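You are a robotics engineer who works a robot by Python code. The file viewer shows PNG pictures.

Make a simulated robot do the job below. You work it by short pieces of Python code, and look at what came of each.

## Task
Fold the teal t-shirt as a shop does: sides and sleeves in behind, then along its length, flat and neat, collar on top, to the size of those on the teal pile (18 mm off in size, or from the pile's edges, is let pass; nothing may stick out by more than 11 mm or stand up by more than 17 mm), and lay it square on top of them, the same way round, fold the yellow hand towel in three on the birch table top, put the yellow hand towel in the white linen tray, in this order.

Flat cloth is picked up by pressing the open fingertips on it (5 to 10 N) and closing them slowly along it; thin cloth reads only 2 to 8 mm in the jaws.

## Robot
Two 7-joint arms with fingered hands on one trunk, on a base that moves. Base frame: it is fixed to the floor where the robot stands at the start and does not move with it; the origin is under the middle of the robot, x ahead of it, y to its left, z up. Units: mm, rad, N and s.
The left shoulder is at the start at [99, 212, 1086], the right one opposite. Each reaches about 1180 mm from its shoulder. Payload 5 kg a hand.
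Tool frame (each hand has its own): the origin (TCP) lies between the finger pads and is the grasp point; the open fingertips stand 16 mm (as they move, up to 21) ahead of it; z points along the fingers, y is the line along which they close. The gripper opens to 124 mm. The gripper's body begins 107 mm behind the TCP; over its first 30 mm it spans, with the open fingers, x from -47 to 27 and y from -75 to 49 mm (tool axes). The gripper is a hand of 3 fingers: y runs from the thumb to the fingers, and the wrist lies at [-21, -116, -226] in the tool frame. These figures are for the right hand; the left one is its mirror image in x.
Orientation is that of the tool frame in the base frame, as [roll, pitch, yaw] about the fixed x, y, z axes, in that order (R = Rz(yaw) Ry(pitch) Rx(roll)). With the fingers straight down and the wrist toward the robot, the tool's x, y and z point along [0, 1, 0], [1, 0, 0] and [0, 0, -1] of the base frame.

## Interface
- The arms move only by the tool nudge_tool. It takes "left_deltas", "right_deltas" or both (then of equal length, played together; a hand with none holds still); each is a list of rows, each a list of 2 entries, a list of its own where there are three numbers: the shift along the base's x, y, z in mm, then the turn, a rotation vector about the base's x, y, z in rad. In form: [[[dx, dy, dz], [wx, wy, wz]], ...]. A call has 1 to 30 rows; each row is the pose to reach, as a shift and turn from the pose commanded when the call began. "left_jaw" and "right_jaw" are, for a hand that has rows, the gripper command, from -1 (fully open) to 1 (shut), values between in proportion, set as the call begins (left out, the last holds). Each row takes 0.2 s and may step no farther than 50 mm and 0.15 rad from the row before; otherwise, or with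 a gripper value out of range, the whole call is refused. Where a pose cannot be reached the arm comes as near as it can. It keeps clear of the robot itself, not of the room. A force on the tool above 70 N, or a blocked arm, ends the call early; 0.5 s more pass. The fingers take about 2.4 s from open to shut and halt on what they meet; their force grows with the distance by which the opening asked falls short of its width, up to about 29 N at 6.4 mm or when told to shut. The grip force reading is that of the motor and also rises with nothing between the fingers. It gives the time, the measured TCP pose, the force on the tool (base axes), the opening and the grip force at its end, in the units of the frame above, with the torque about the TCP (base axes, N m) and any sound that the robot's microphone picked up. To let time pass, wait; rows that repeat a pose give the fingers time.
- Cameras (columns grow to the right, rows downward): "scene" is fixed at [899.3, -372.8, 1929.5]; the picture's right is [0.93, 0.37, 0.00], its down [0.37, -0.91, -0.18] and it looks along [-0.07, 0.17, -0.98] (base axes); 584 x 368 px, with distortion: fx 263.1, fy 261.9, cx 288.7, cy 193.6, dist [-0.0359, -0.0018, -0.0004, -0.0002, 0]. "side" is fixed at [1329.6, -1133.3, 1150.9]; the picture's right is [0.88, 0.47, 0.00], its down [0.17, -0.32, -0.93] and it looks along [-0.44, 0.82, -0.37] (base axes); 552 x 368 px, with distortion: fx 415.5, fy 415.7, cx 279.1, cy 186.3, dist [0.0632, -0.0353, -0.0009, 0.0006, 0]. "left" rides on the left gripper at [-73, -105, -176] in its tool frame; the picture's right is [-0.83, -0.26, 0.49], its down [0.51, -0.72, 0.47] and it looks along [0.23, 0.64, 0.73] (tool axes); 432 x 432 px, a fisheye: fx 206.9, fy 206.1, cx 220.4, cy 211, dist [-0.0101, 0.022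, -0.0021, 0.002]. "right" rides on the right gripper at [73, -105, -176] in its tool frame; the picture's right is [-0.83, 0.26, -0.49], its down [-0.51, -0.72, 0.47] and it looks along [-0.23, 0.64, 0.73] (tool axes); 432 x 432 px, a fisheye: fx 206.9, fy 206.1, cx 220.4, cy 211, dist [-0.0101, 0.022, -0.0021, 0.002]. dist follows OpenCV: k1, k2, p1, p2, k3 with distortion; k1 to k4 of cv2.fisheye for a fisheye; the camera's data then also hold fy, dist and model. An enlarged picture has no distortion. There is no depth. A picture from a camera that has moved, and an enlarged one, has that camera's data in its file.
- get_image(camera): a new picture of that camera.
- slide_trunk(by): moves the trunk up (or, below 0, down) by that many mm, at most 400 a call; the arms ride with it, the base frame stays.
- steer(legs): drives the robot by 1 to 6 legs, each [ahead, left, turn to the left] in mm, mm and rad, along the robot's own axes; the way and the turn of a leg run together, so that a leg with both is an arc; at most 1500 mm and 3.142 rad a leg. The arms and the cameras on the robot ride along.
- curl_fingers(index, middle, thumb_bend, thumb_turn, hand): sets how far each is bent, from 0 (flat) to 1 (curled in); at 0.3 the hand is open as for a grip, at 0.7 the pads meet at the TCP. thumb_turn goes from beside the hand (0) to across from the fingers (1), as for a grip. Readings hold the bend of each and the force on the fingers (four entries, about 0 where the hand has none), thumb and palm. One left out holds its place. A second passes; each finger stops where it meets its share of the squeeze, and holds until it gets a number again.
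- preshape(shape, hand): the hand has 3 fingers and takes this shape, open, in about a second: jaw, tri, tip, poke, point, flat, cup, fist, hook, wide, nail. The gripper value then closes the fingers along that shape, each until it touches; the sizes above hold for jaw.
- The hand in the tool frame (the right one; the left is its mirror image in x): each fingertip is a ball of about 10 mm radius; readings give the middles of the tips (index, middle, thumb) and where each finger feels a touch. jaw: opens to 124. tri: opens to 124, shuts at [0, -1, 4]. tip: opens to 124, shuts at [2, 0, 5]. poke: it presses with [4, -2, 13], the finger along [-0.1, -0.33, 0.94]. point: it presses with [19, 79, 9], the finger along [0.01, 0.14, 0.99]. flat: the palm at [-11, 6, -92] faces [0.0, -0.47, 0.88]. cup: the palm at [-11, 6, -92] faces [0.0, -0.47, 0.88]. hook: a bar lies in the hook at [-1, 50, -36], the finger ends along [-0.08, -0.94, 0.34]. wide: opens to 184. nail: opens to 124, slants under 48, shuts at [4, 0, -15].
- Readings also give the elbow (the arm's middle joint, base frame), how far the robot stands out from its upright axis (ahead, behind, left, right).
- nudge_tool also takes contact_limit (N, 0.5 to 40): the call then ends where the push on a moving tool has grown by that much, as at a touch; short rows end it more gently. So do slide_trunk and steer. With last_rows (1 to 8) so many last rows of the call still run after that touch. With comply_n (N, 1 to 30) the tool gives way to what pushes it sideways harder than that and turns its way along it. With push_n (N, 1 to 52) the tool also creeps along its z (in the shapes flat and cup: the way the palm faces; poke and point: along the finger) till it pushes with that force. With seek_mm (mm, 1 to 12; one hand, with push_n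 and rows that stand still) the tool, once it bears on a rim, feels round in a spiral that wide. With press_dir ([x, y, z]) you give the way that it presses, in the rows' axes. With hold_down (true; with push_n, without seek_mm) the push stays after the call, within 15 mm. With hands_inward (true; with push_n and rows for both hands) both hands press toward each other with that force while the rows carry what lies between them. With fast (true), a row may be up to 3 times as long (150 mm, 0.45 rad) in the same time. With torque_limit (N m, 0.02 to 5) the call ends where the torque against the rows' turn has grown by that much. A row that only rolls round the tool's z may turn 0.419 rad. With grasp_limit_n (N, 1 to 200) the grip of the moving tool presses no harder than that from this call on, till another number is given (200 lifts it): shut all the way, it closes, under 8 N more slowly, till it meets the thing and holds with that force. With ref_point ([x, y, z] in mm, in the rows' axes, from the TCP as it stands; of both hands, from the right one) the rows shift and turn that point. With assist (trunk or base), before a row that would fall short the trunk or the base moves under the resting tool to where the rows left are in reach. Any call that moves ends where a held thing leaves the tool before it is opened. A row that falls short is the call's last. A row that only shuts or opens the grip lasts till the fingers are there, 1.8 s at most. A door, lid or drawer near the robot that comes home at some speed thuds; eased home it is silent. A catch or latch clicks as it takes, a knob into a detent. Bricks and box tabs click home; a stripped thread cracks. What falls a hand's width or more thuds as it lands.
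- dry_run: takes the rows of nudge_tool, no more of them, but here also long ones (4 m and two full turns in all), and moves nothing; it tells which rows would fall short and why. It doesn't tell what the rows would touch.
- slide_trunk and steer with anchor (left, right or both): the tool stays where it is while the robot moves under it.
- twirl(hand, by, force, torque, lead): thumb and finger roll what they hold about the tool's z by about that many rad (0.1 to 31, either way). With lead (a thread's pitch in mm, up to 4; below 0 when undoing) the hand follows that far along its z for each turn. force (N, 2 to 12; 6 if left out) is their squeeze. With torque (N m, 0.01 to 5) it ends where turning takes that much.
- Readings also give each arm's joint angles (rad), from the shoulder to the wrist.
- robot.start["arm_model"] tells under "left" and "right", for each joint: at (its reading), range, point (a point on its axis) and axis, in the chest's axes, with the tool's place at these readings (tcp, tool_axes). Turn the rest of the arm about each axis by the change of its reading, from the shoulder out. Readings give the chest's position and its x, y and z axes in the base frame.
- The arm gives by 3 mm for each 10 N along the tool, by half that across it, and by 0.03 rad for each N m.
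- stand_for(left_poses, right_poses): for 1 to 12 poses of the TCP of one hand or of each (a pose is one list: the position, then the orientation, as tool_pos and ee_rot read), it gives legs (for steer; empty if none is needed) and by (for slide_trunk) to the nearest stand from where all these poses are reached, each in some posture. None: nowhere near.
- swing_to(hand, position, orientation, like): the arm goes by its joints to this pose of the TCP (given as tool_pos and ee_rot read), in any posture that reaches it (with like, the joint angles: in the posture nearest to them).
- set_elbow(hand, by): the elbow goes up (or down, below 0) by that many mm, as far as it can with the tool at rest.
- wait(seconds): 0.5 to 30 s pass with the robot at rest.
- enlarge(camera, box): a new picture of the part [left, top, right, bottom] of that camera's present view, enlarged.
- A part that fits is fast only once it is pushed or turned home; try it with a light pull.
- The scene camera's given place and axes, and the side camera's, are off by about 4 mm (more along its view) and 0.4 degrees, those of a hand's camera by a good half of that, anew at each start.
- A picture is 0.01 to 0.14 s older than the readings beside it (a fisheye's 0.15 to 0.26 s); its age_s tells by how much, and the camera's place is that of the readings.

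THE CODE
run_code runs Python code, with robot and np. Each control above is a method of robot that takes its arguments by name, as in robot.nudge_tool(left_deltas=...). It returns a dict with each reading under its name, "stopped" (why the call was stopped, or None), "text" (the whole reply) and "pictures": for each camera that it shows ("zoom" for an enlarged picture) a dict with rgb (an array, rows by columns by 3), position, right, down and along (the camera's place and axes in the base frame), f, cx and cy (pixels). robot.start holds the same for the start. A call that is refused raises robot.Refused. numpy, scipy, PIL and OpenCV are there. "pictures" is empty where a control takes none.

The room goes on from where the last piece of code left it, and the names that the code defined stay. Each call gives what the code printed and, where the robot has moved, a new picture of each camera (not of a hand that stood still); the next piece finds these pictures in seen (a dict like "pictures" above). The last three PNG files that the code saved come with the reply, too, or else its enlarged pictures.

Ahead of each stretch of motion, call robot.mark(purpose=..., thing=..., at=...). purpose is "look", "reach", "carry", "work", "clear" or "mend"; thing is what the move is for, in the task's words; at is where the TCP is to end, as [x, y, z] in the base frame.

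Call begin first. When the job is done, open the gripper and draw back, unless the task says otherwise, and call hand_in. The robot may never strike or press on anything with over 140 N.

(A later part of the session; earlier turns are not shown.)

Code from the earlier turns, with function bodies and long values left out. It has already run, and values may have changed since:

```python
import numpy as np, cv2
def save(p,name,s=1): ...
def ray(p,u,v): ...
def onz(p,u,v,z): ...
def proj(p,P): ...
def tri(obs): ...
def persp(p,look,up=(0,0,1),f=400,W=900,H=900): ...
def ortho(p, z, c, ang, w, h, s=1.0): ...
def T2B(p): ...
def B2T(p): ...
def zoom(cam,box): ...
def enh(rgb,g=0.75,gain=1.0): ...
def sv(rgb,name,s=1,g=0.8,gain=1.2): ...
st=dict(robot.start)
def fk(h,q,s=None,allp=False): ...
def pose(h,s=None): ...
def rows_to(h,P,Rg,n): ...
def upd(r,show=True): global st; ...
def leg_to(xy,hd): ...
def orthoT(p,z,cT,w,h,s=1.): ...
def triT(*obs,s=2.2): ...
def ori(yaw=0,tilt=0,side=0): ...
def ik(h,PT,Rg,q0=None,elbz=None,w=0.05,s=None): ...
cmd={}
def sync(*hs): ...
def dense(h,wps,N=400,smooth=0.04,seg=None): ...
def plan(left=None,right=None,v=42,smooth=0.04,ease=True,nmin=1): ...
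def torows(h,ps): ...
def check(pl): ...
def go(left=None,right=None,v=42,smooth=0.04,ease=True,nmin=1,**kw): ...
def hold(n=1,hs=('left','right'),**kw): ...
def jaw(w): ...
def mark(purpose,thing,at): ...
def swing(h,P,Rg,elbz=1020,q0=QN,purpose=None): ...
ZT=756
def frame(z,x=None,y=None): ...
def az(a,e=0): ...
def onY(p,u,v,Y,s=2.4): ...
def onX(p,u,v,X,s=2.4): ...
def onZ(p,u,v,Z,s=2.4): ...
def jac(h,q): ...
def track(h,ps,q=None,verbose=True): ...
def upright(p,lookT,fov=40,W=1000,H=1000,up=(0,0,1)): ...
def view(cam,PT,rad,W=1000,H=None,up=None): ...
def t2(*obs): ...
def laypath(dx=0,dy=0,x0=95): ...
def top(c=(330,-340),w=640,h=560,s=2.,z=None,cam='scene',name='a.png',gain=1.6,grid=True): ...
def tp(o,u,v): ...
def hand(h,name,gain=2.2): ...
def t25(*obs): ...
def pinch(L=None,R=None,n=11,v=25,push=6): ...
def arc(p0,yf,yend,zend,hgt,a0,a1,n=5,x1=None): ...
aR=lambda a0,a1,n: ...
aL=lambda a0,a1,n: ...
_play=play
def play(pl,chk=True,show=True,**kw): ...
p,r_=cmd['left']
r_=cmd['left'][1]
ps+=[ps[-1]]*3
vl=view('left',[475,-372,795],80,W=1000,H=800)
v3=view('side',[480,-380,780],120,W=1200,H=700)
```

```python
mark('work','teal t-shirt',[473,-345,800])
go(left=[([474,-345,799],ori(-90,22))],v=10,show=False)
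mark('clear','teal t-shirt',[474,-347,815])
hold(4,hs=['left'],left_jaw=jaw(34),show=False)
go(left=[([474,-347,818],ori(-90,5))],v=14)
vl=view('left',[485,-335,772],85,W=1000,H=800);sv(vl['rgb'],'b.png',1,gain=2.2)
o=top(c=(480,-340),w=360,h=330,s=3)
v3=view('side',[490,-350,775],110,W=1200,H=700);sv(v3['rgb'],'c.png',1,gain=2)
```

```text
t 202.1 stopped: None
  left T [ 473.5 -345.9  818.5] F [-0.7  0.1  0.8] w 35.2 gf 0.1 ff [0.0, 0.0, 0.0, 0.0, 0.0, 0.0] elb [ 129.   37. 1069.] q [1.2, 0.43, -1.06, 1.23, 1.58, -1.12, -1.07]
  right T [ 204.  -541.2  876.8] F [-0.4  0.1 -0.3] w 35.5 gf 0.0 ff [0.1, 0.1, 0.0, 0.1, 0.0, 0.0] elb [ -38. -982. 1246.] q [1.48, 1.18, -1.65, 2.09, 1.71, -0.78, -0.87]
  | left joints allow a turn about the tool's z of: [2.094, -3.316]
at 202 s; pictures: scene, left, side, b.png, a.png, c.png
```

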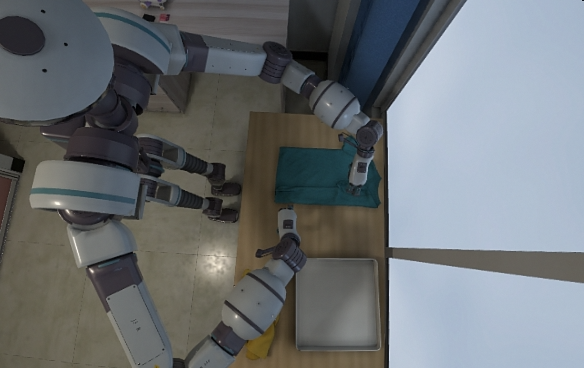

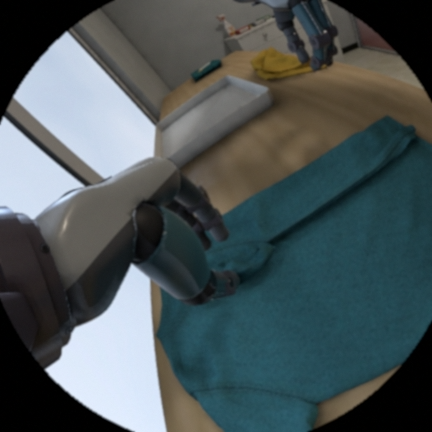

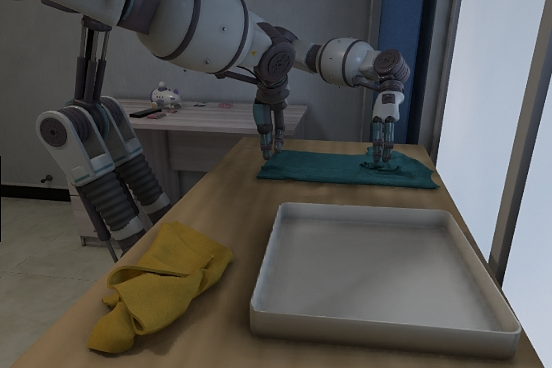

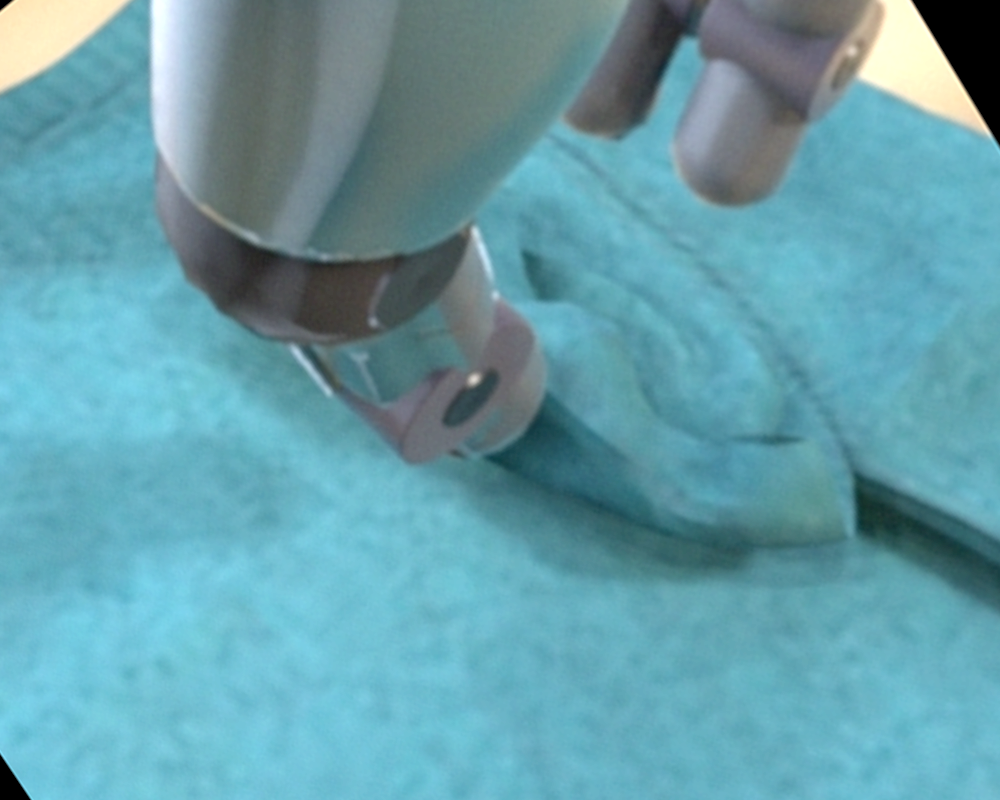

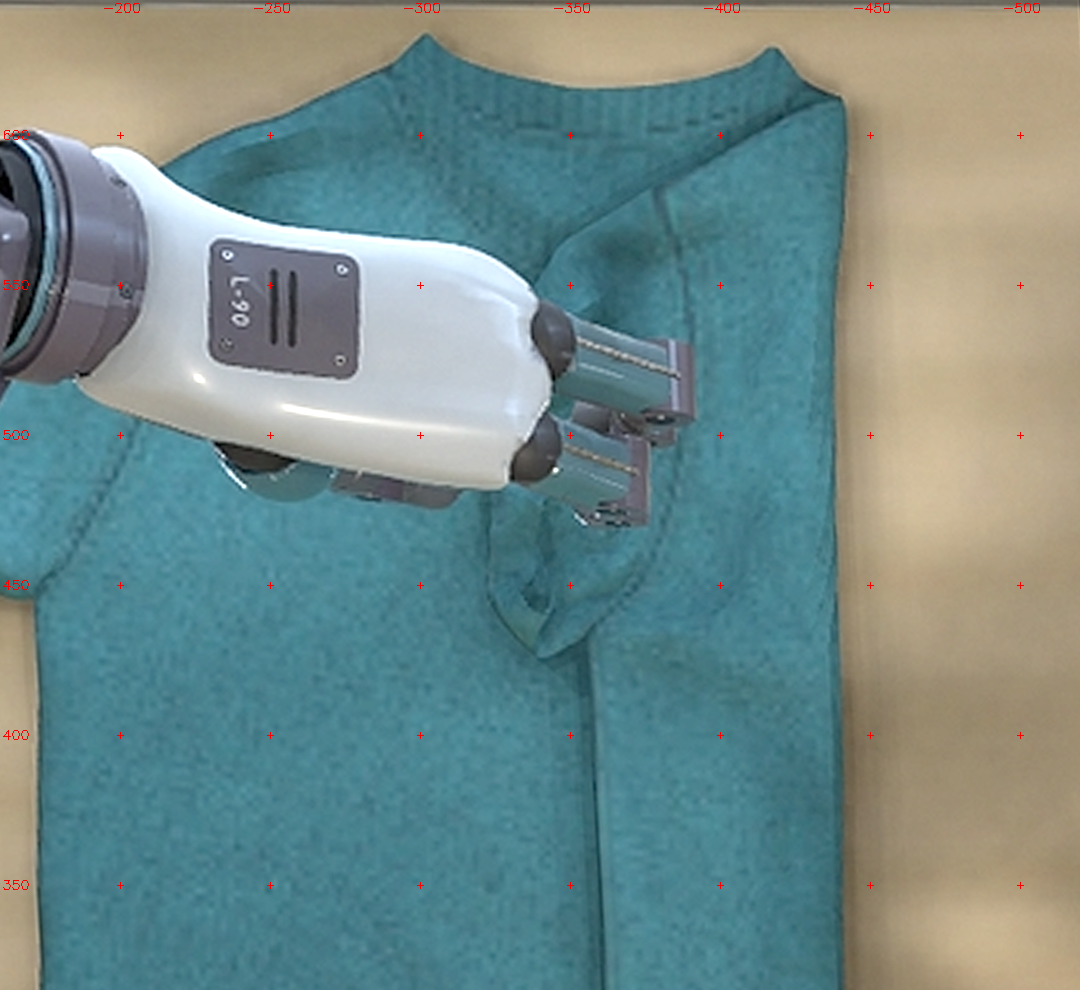

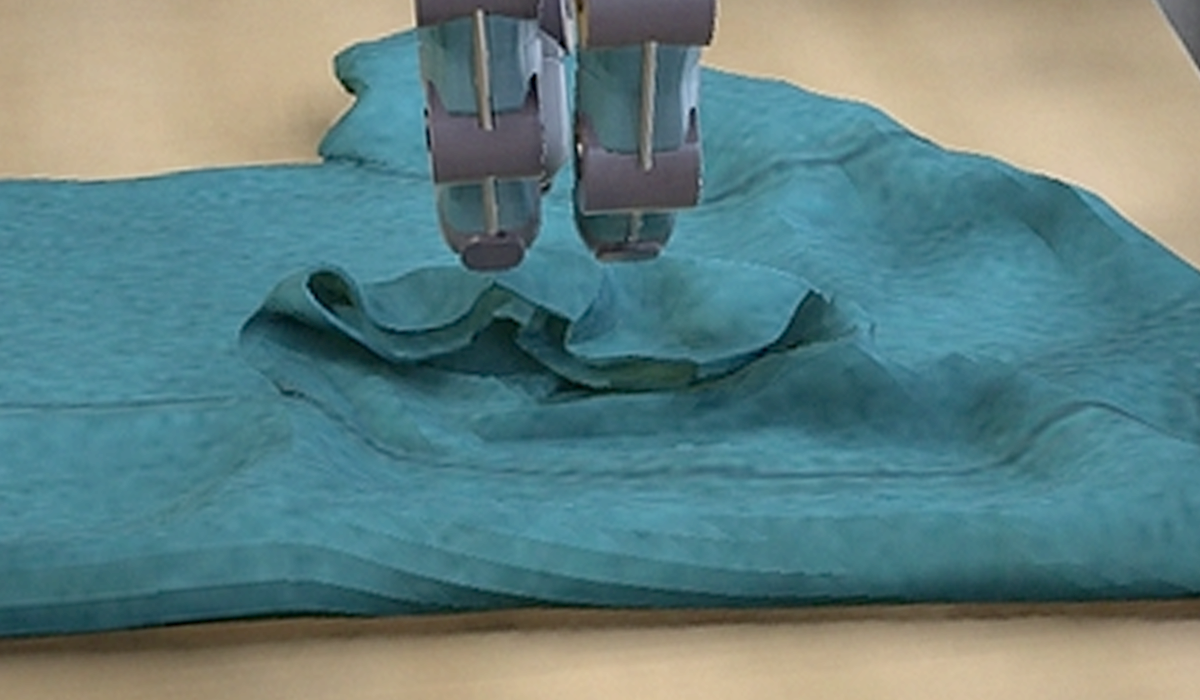

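```python
mark('work','teal t-shirt',[492,-262,797])
go(left=[([494,-340,800],ori(-90,-10)),([494,-335,794.5],ori(-90,-10)),([492,-262,796],ori(-90,-10))],v=12,smooth=0.03,left_jaw=jaw(60))
vl=view('left',[485,-325,772],85,W=1000,H=800);sv(vl['rgb'],'b.png',1,gain=2.2)
o=top(c=(480,-340),w=360,h=330,s=3)
v3=view('side',[490,-350,775],110,W=1200,H=700);sv(v3['rgb'],'c.png',1,gain=2)
```

```text
t 205.6 stopped: None
  left T [ 490.6 -262.9  796.8] F [0.2 0.2 0.3] w 58.3 gf 0.0 ff [0.1, 0.1, 0.0, 0.0, 0.0, 0.0] elb [ 142.   50. 1096.] q [1.28, 0.46, -1.16, 1.18, 1.45, -1.2, -1.02]
  right T [ 204.1 -541.3  876.7] F [ 0.2 -0.8  1.2] w 35.5 gf 0.1 ff [0.1, 0.1, 0.1, 0.0, 0.0, 0.0] elb [ -38. -982. 1246.] q [1.48, 1.18, -1.65, 2.09, 1.71, -0.78, -0.87]
  | left joints allow a turn about the tool's z of: [1.92, -2.793]
at 206 s; pictures: scene, left, side, b.png, a.png, c.png
```

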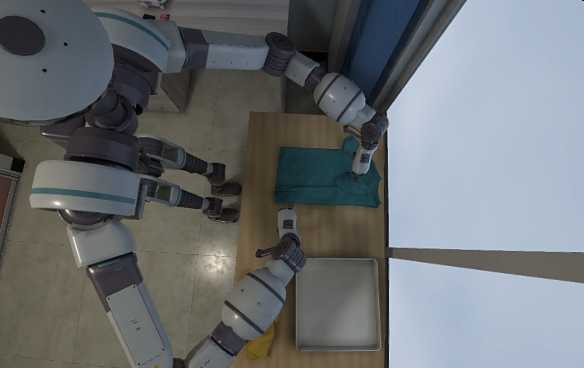

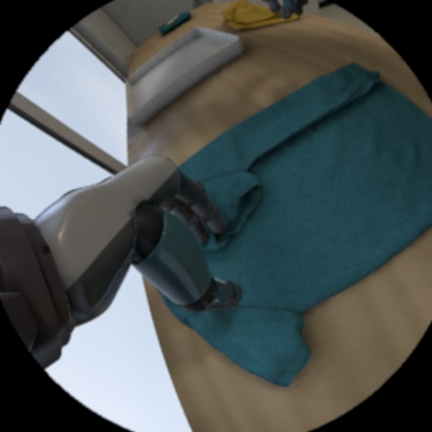

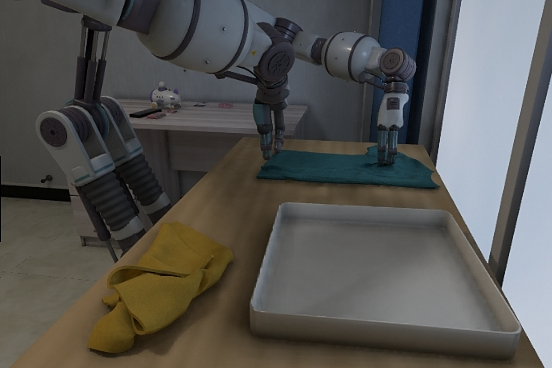

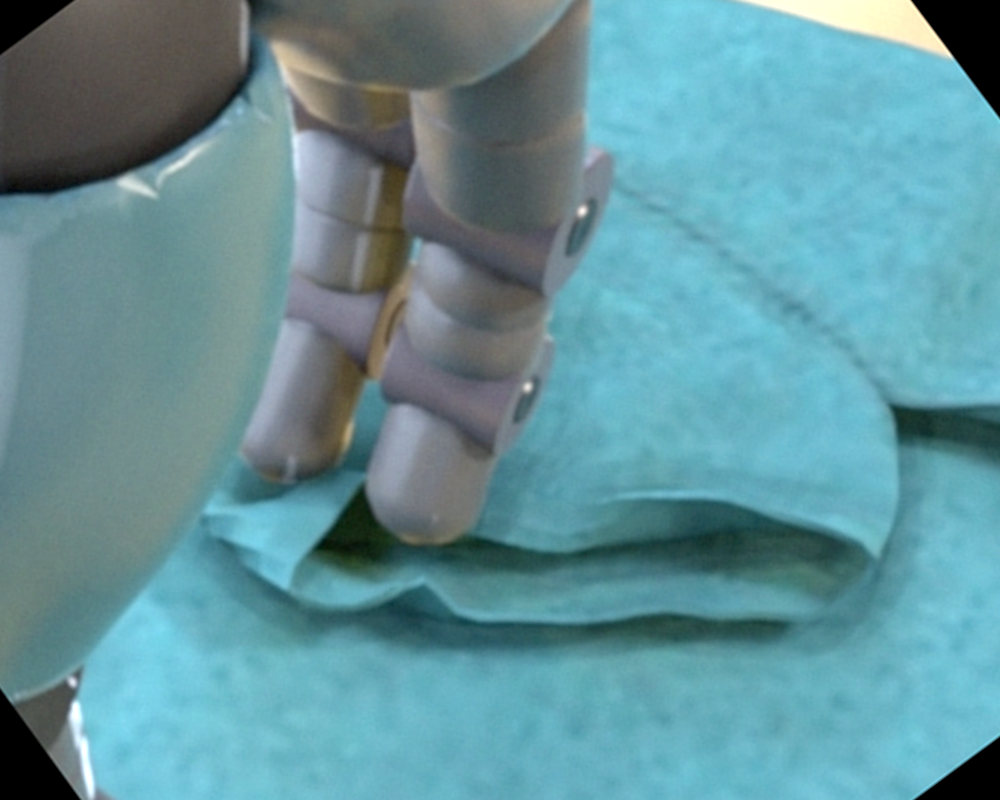

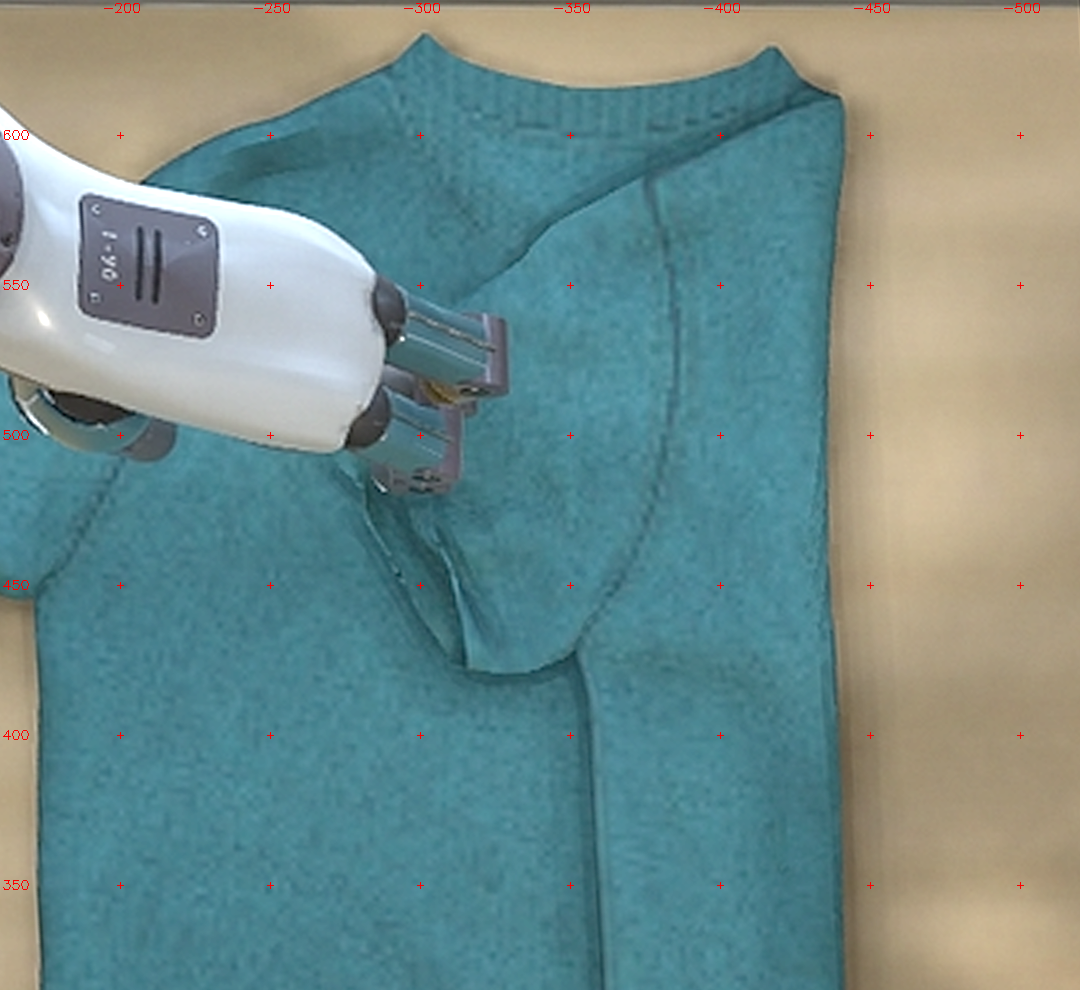

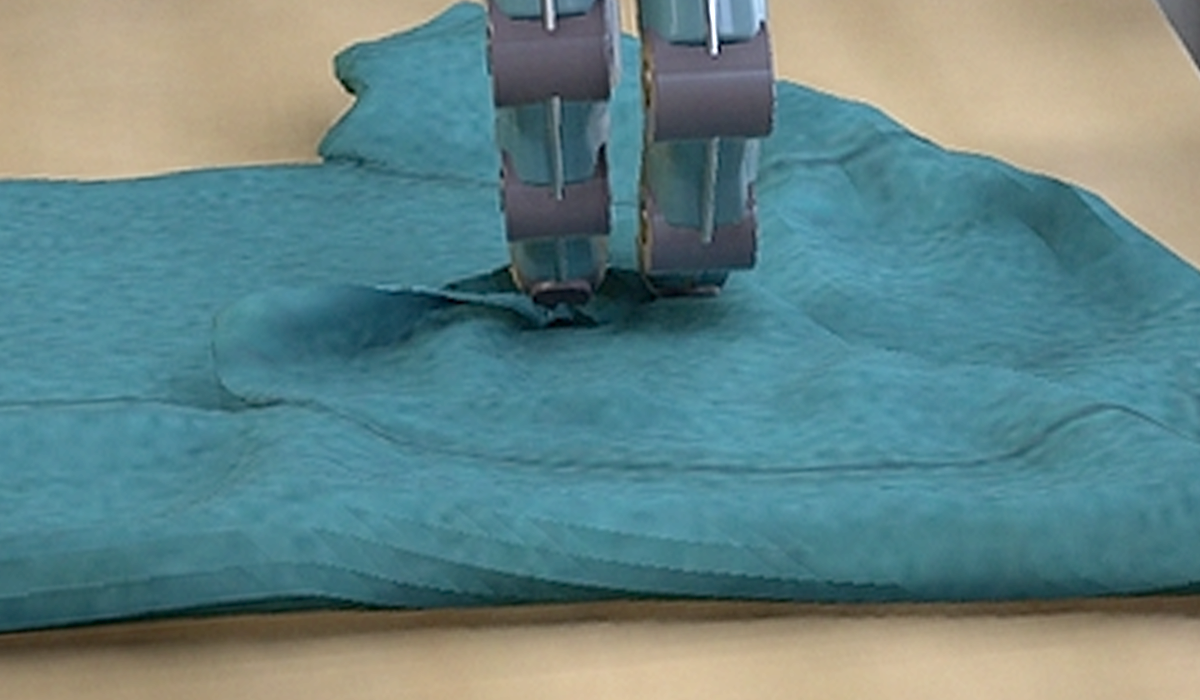

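```python
mark('work','teal t-shirt',[492,-222,797])
go(left=[([492,-222,797],ori(-90,-10))],v=14,show=False)
mark('reach','teal t-shirt',[470,-110,880])
go(left=[([490,-205,830],ori(-90,-5)),([470,-110,880],ori(-70,0))],v=36,smooth=0.06)
vl=view('left',[490,-160,770],95,W=1000,H=800);sv(vl['rgb'],'b.png',1,gain=2.2)
o=top(c=(390,-300),w=520,h=540,s=2.2)
v3=view('side',[490,-250,775],150,W=1200,H=700);sv(v3['rgb'],'c.png',1,gain=2)
```

```text
t 208.7 stopped: None
  left T [ 471.3 -108.   882.1] F [ 0.1  0.2 -0.4] w 58.4 gf 0.1 ff [0.0, 0.1, 0.0, 0.0, 0.0, 0.0] elb [  50.  197. 1127.] q [1.19, 0.82, -1.0, 1.45, 1.58, -1.09, -0.83]
  right T [ 204.  -541.2  876.8] F [0.5 0.2 0.1] w 35.5 gf 0.0 ff [0.0, 0.0, 0.1, 0.0, 0.1, 0.0] elb [ -38. -982. 1246.] q [1.48, 1.18, -1.65, 2.09, 1.71, -0.78, -0.87]
  | left joints allow a turn about the tool's z of: [2.269, -3.491]
at 209 s; pictures: scene, left, side, b.png, a.png, c.png
```

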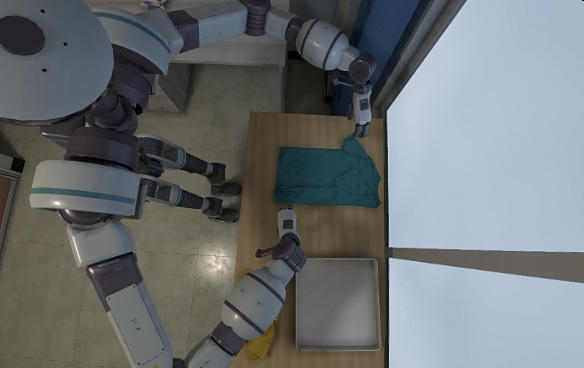

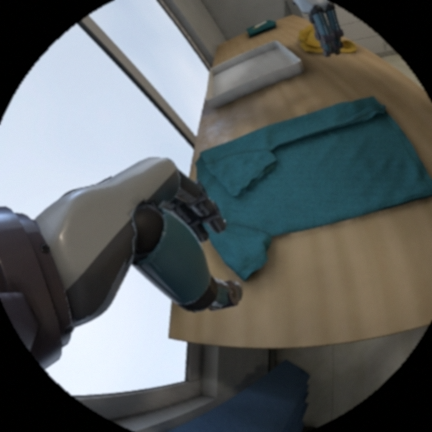

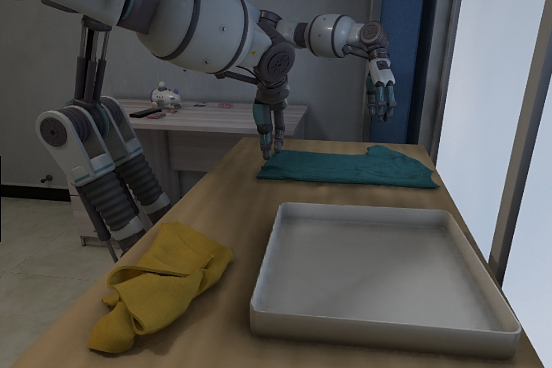

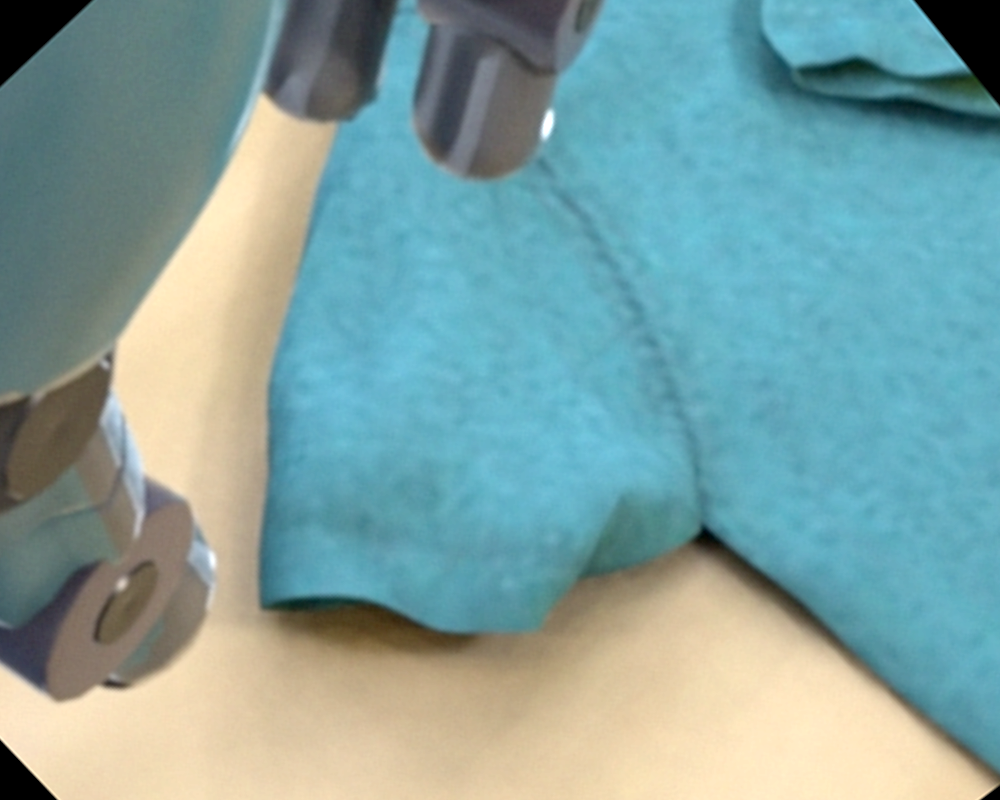

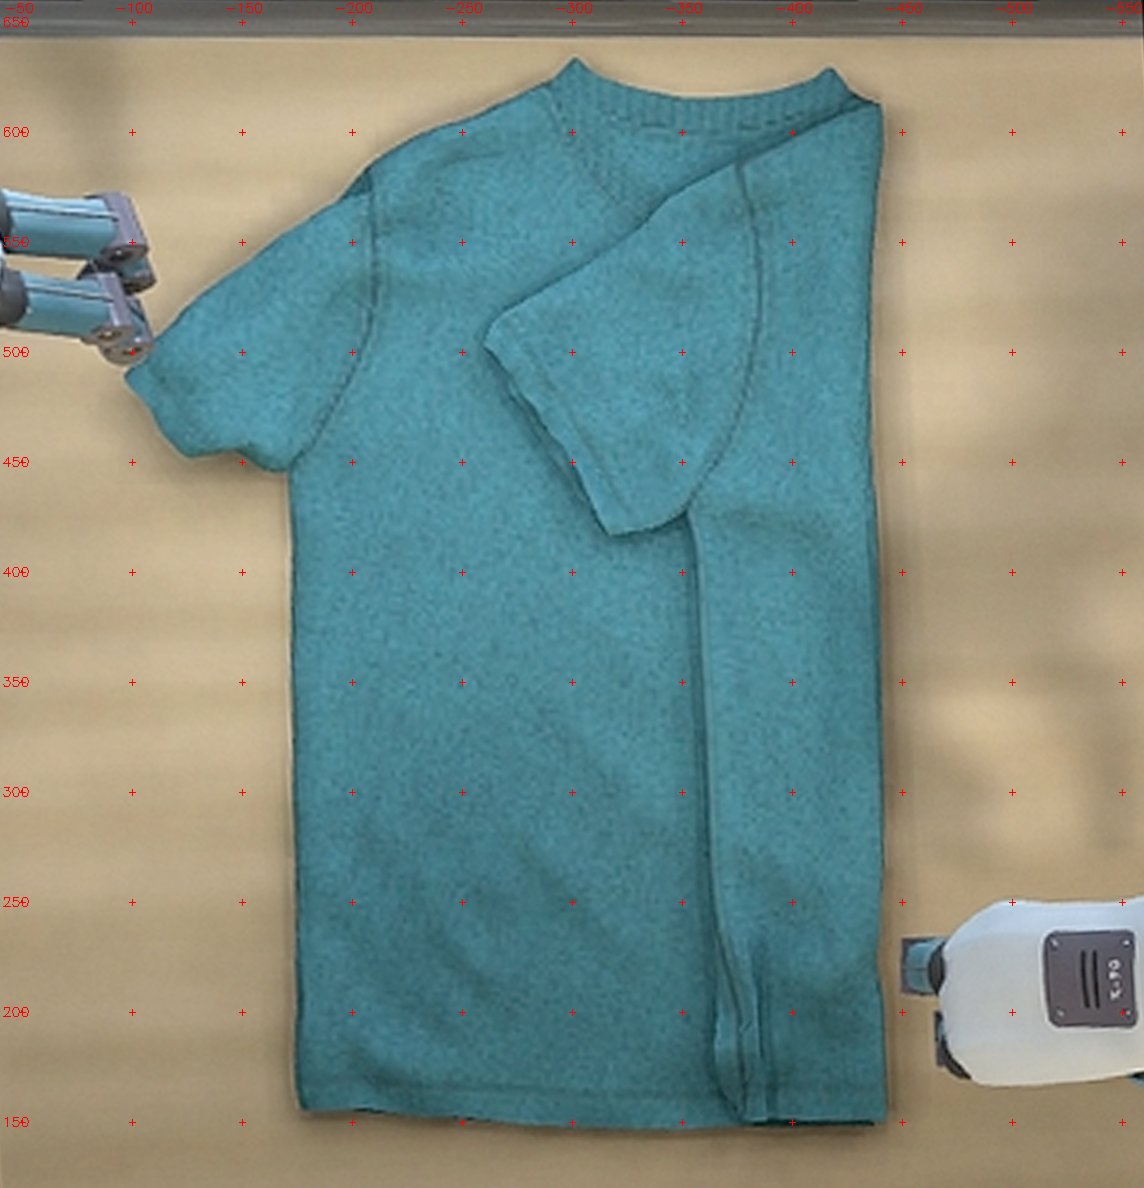

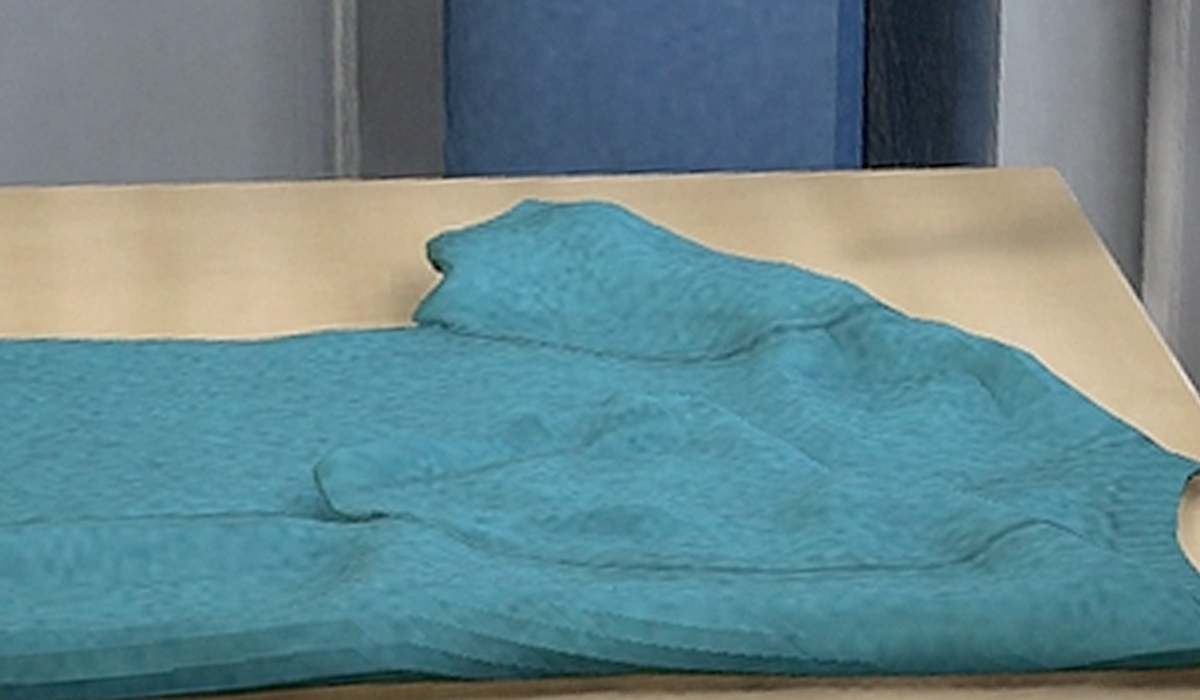

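```python
GL=np.array([490,-146,783.]);GR=np.array([183,-186,780.])
mark('reach','teal t-shirt',GL)
go(left=[(GL+[0,5,50],ori(-90,1.5)),(GL,ori(-90,1.5))],right=[(GR+[0,-10,60],ori(90,-1)),(GR,ori(90,-1))],v=42,smooth=0.05,left_jaw=jaw(50),right_jaw=jaw(44),show=False)
hold(3,push_n=6)
def closing(sh,n,extra=3,push=6):
    pl={}
    for h,d in sh.items():
        p,r_=cmd[h];pl[h]=[(p+np.array(d,float)*min(1,k/n),r_) for k in range(1,n+extra+1)]
    kw={h+'_jaw':1 for h in sh}
    if push: kw['push_n']=push
    r=play(pl,chk=False,**kw);print([st[h+'_fingertips'] for h in sh]);return r
closing({'left':[0,-28,0],'right':[0,-19,0]},9)
hand('left','b.png');hand('right','c.png')
o=top(c=(390,-300),w=520,h=540,s=2.2)
```

```text
t 212.6 stopped: None
  left T [ 489.9 -147.1  777. ] F [-0.2  0.4  5.5] w 49.6 gf 0.0 ff [0.0, 0.1, 0.1, 0.0, 0.0, 0.0] elb [  98.  109. 1084.] q [1.18, 0.59, -1.0, 1.09, 1.67, -1.22, -1.35]
  right T [ 185.1 -185.9  776.2] F [ 0.7 -1.1  7.1] w 44.2 gf 0.0 ff [1.8, 0.1, 0.0, 0.1, 0.1, 0.0] elb [ 151. -723. 1104.] q [1.36, 0.44, -1.72, 1.86, 1.06, -0.75, -0.09]
  | left joints allow a turn about the tool's z of: [1.745, -4.014] | right joints allow a turn about the tool's z of: [2.793, -3.142]
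t 215.5 stopped: None
  left T [ 489.5 -174.7  778.2] F [-1.9  1.3  4.2] w 0.1 gf 29.0 ff [0.1, 0.0, 0.1, 0.0, 0.1, 0.1] elb [ 102.   98. 1077.] q [1.18, 0.56, -1.01, 1.11, 1.65, -1.21, -1.31]
  right T [ 185.1 -204.5  777.2] F [-0.3 -0.6  3.9] w 0.1 gf 29.0 ff [0.0, 0.0, 0.0, 0.0, 0.0, 0.0] elb [ 146. -739. 1112.] q [1.36, 0.48, -1.72, 1.89, 1.07, -0.74, -0.11]
  | left joints allow a turn about the tool's z of: [1.745, -3.142] | right joints allow a turn about the tool's z of: [2.793, -3.142]
[[[-8.9, 4.1, 5.0], [16.5, 2.9, 5.5], [3.2, -14.3, 4.2]], [[10.2, 5.2, 6.4], [-16.3, 2.0, 2.4], [-0.7, -10.7, 3.3]]]
at 216 s; pictures: scene, right, left, side, b.png, c.png, a.png
```

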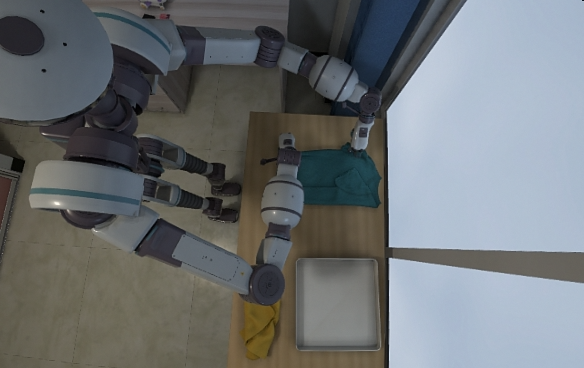

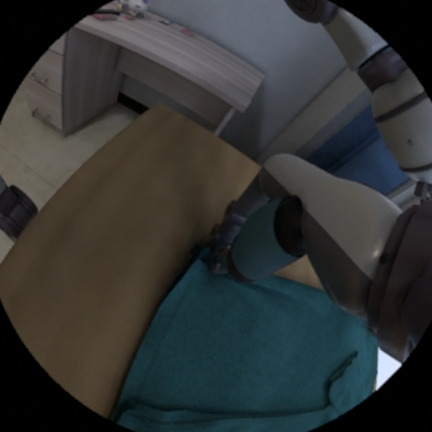

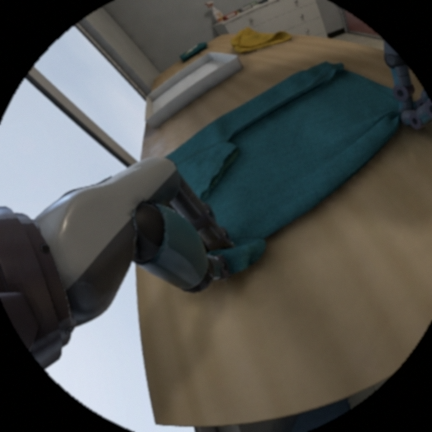

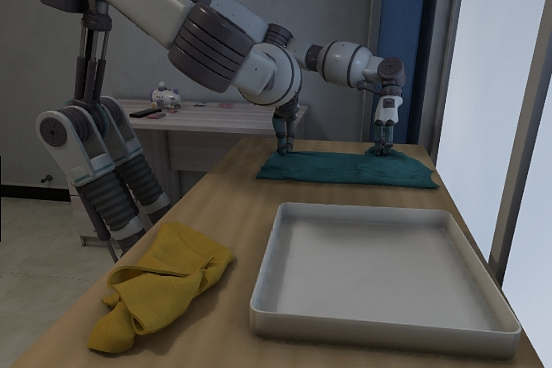

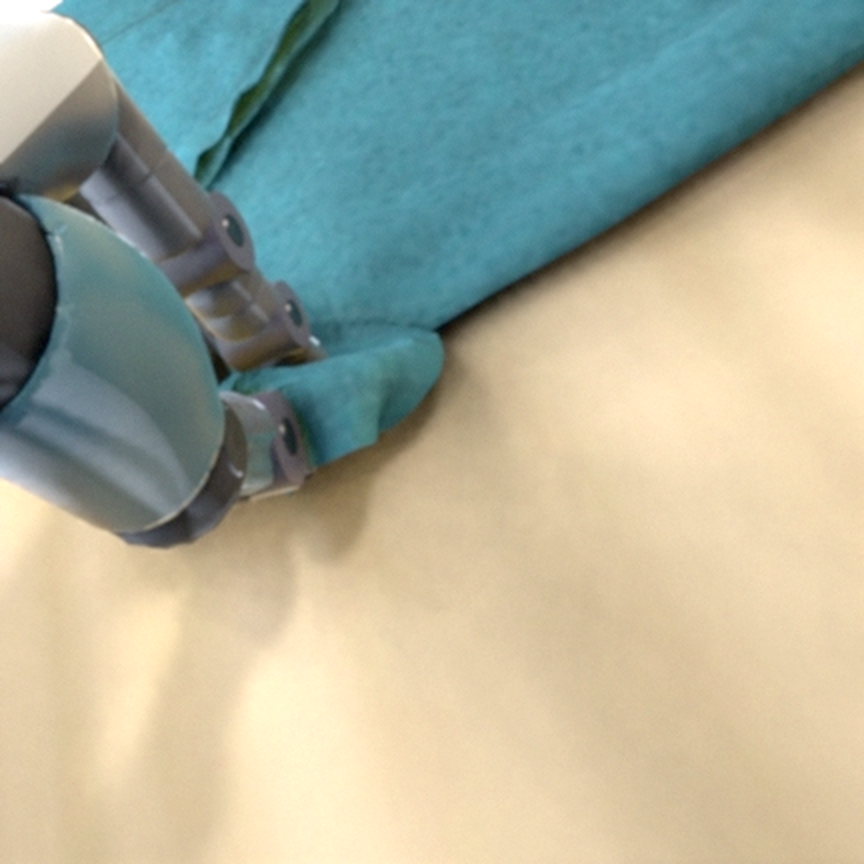

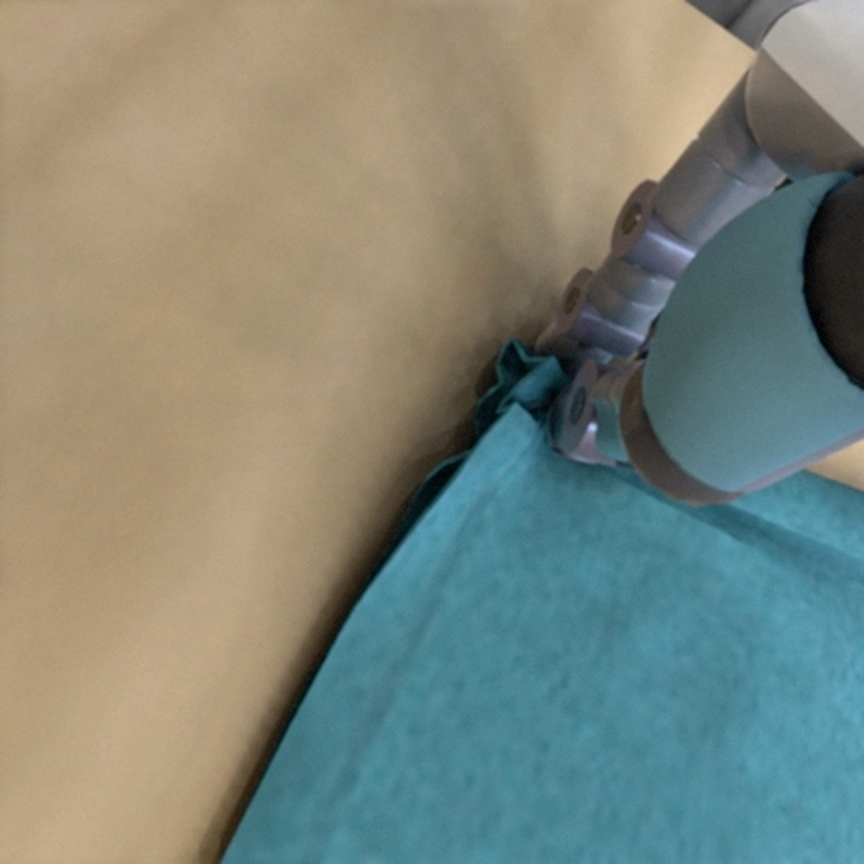

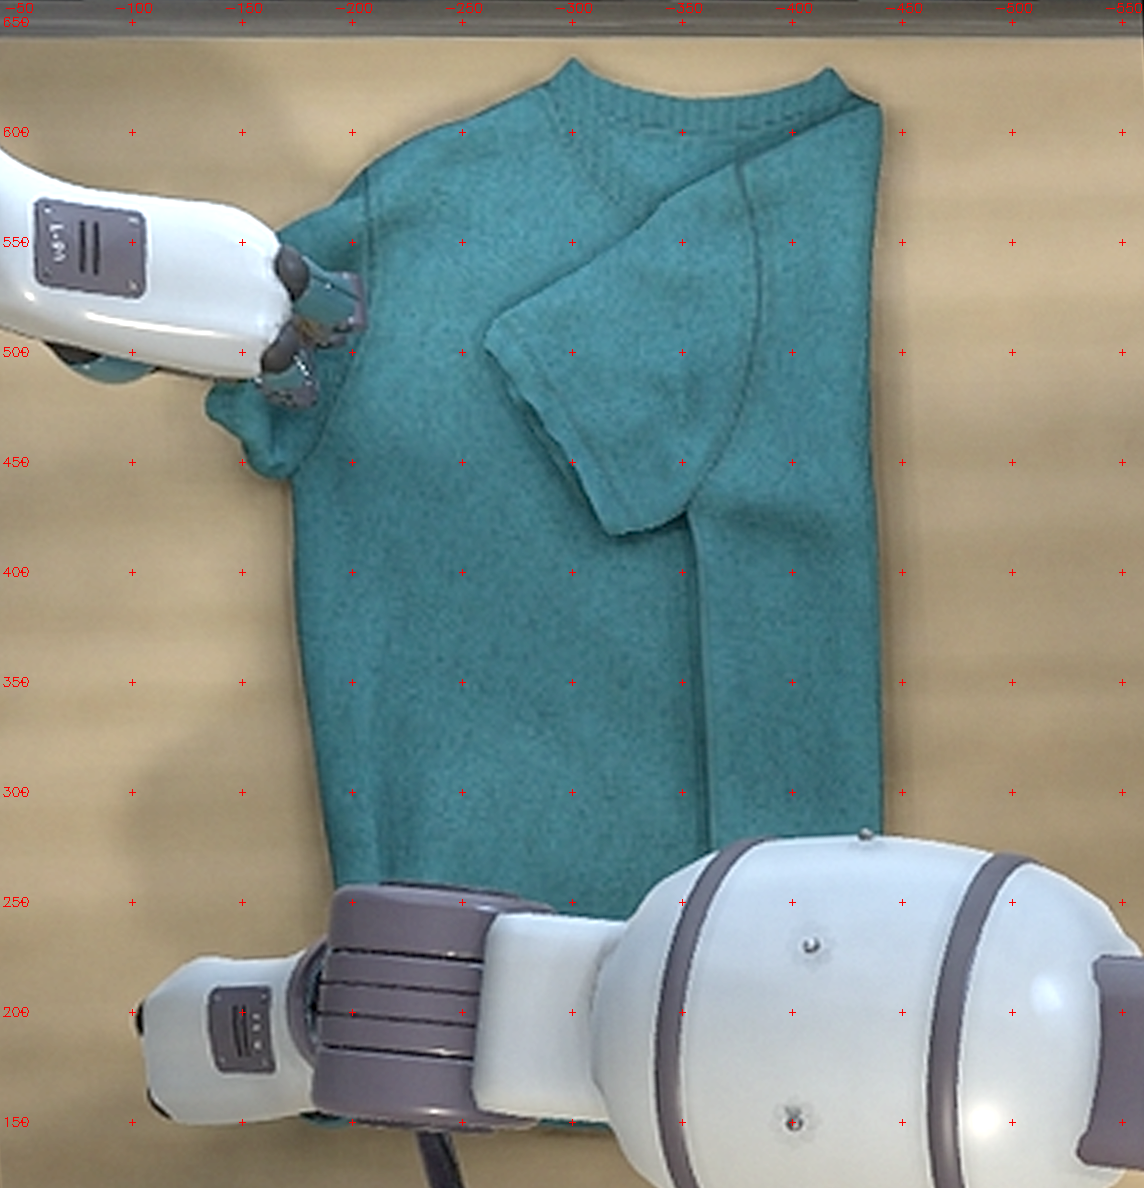

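```python
PL0=np.array([490,-175,779.]);PR0=np.array([184,-205,778.])
aL=lambda a0,a1,n:[(p,ori(-90,2)) for p in arc(PL0,0,-320,802,66,a0,a1,n,x1=494)]
aR=lambda a0,a1,n:[(p,ori(90,0)) for p in arc(PR0,0,-286,794,32,a0,a1,n)]
mark('work','teal t-shirt',aL(0,85,4)[-1][0])
go(left=aL(0,85,4),right=aR(0,85,4),v=22,smooth=0.05)
v3=view('side',[380,-250,800],260,W=1300,H=600);sv(v3['rgb'],'c.png',1,gain=1.8)
vl=view('left',[400,-230,790],190,W=1000,H=800);sv(vl['rgb'],'b.png',1,gain=2.2)
```

```text
t 217.8 stopped: None
  left T [ 490.6 -240.6  852.3] F [-0.6 -0.2  0.2] w 0.1 gf 28.8 ff [0.0, 0.1, 0.0, 0.0, 0.0, 0.1] elb [ 120.   87. 1096.] q [1.24, 0.54, -1.02, 1.24, 1.62, -1.23, -1.13]
  right T [ 183.6 -242.8  814.6] F [ 1.   0.  -1.1] w 0.1 gf 29.2 ff [0.0, 0.0, 0.1, 0.0, 0.0, 0.1] elb [ 134. -784. 1136.] q [1.4, 0.58, -1.7, 1.99, 1.13, -0.76, -0.14]
  | left joints allow a turn about the tool's z of: [2.094, -2.793] | right joints allow a turn about the tool's z of: [1.92, -3.316]
at 218 s; pictures: scene, right, left, side, c.png, b.png
```

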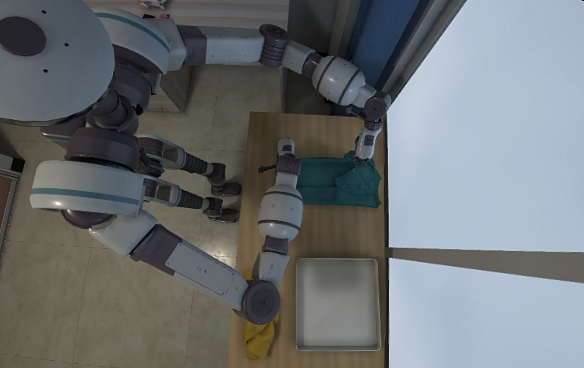

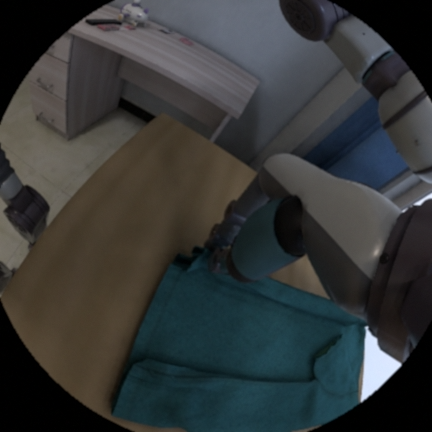

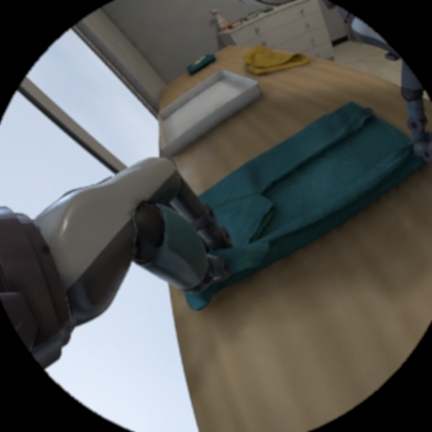

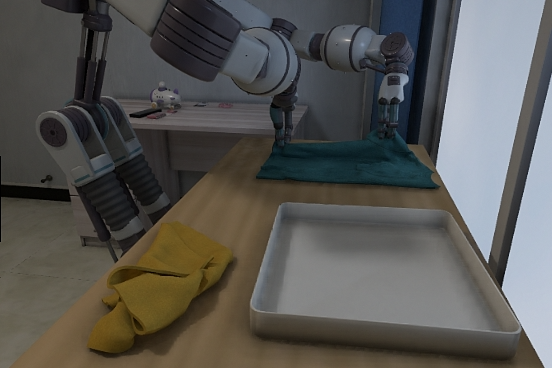

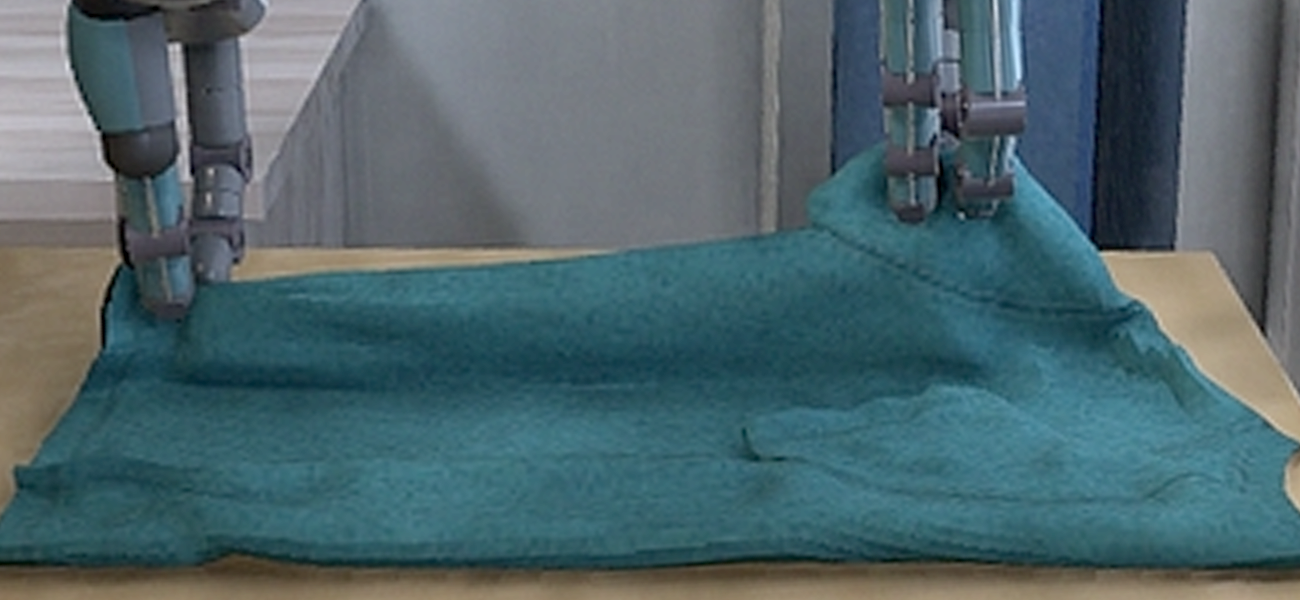

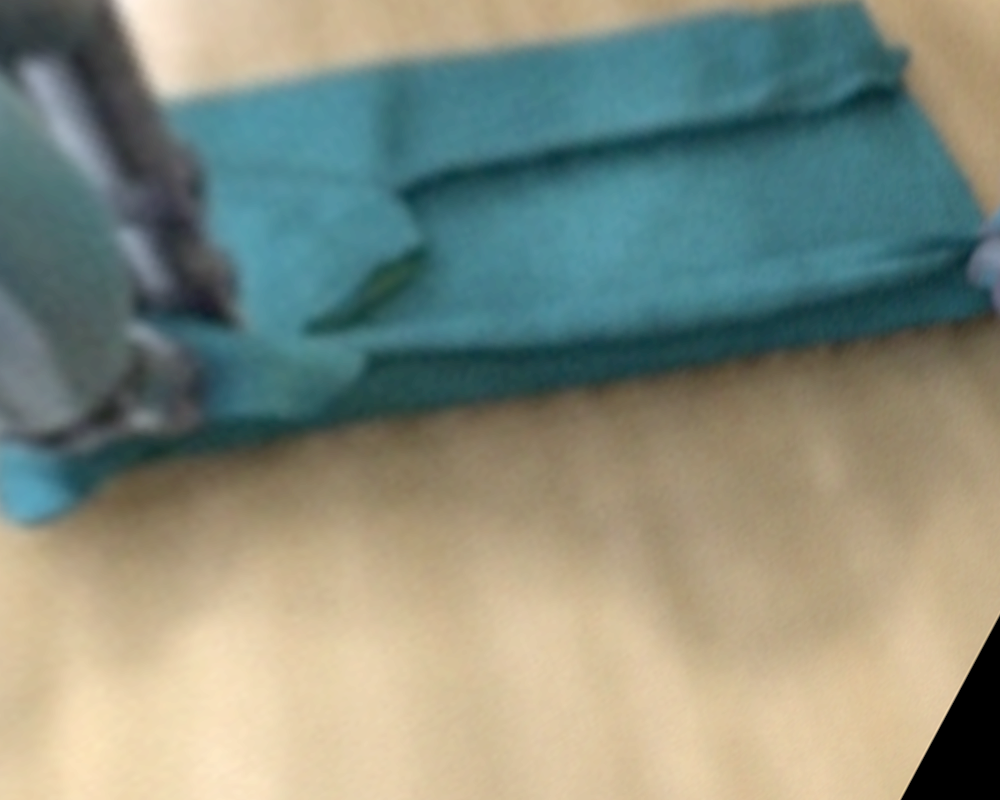

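```python
mark('work','teal t-shirt',aL(85,175,4)[-1][0])
go(left=aL(85,175,4),right=aR(85,175,4),v=20,smooth=0.05)
v3=view('side',[380,-320,780],280,W=1300,H=600);sv(v3['rgb'],'c.png',1,gain=1.8)
o=top(c=(390,-320),w=400,h=540,s=2.2)
o2=top(c=(450,-300),w=300,h=420,s=2.6,cam='left',z=ZT+7,gain=2,name='b.png')
```

```text
t 220.0 stopped: None
  left T [ 495.1 -320.   807.1] F [ 0.1 -0.2 -0.2] w 0.1 gf 28.7 ff [0.0, 0.0, 0.0, 0.0, 0.0, 0.0] elb [ 138.   27. 1072.] q [1.23, 0.41, -1.05, 1.14, 1.55, -1.17, -1.12]
  right T [ 184.9 -285.5  798.3] F [1.2 0.3 0.6] w 0.1 gf 28.9 ff [0.0, 0.0, 0.0, 0.0, 0.0, 0.0] elb [ 115. -821. 1141.] q [1.39, 0.66, -1.72, 2.0, 1.17, -0.71, -0.22]
  | left joints allow a turn about the tool's z of: [1.92, -2.967] | right joints allow a turn about the tool's z of: [2.967, -3.316]
at 221 s; pictures: scene, right, left, side, c.png, a.png, b.png
```

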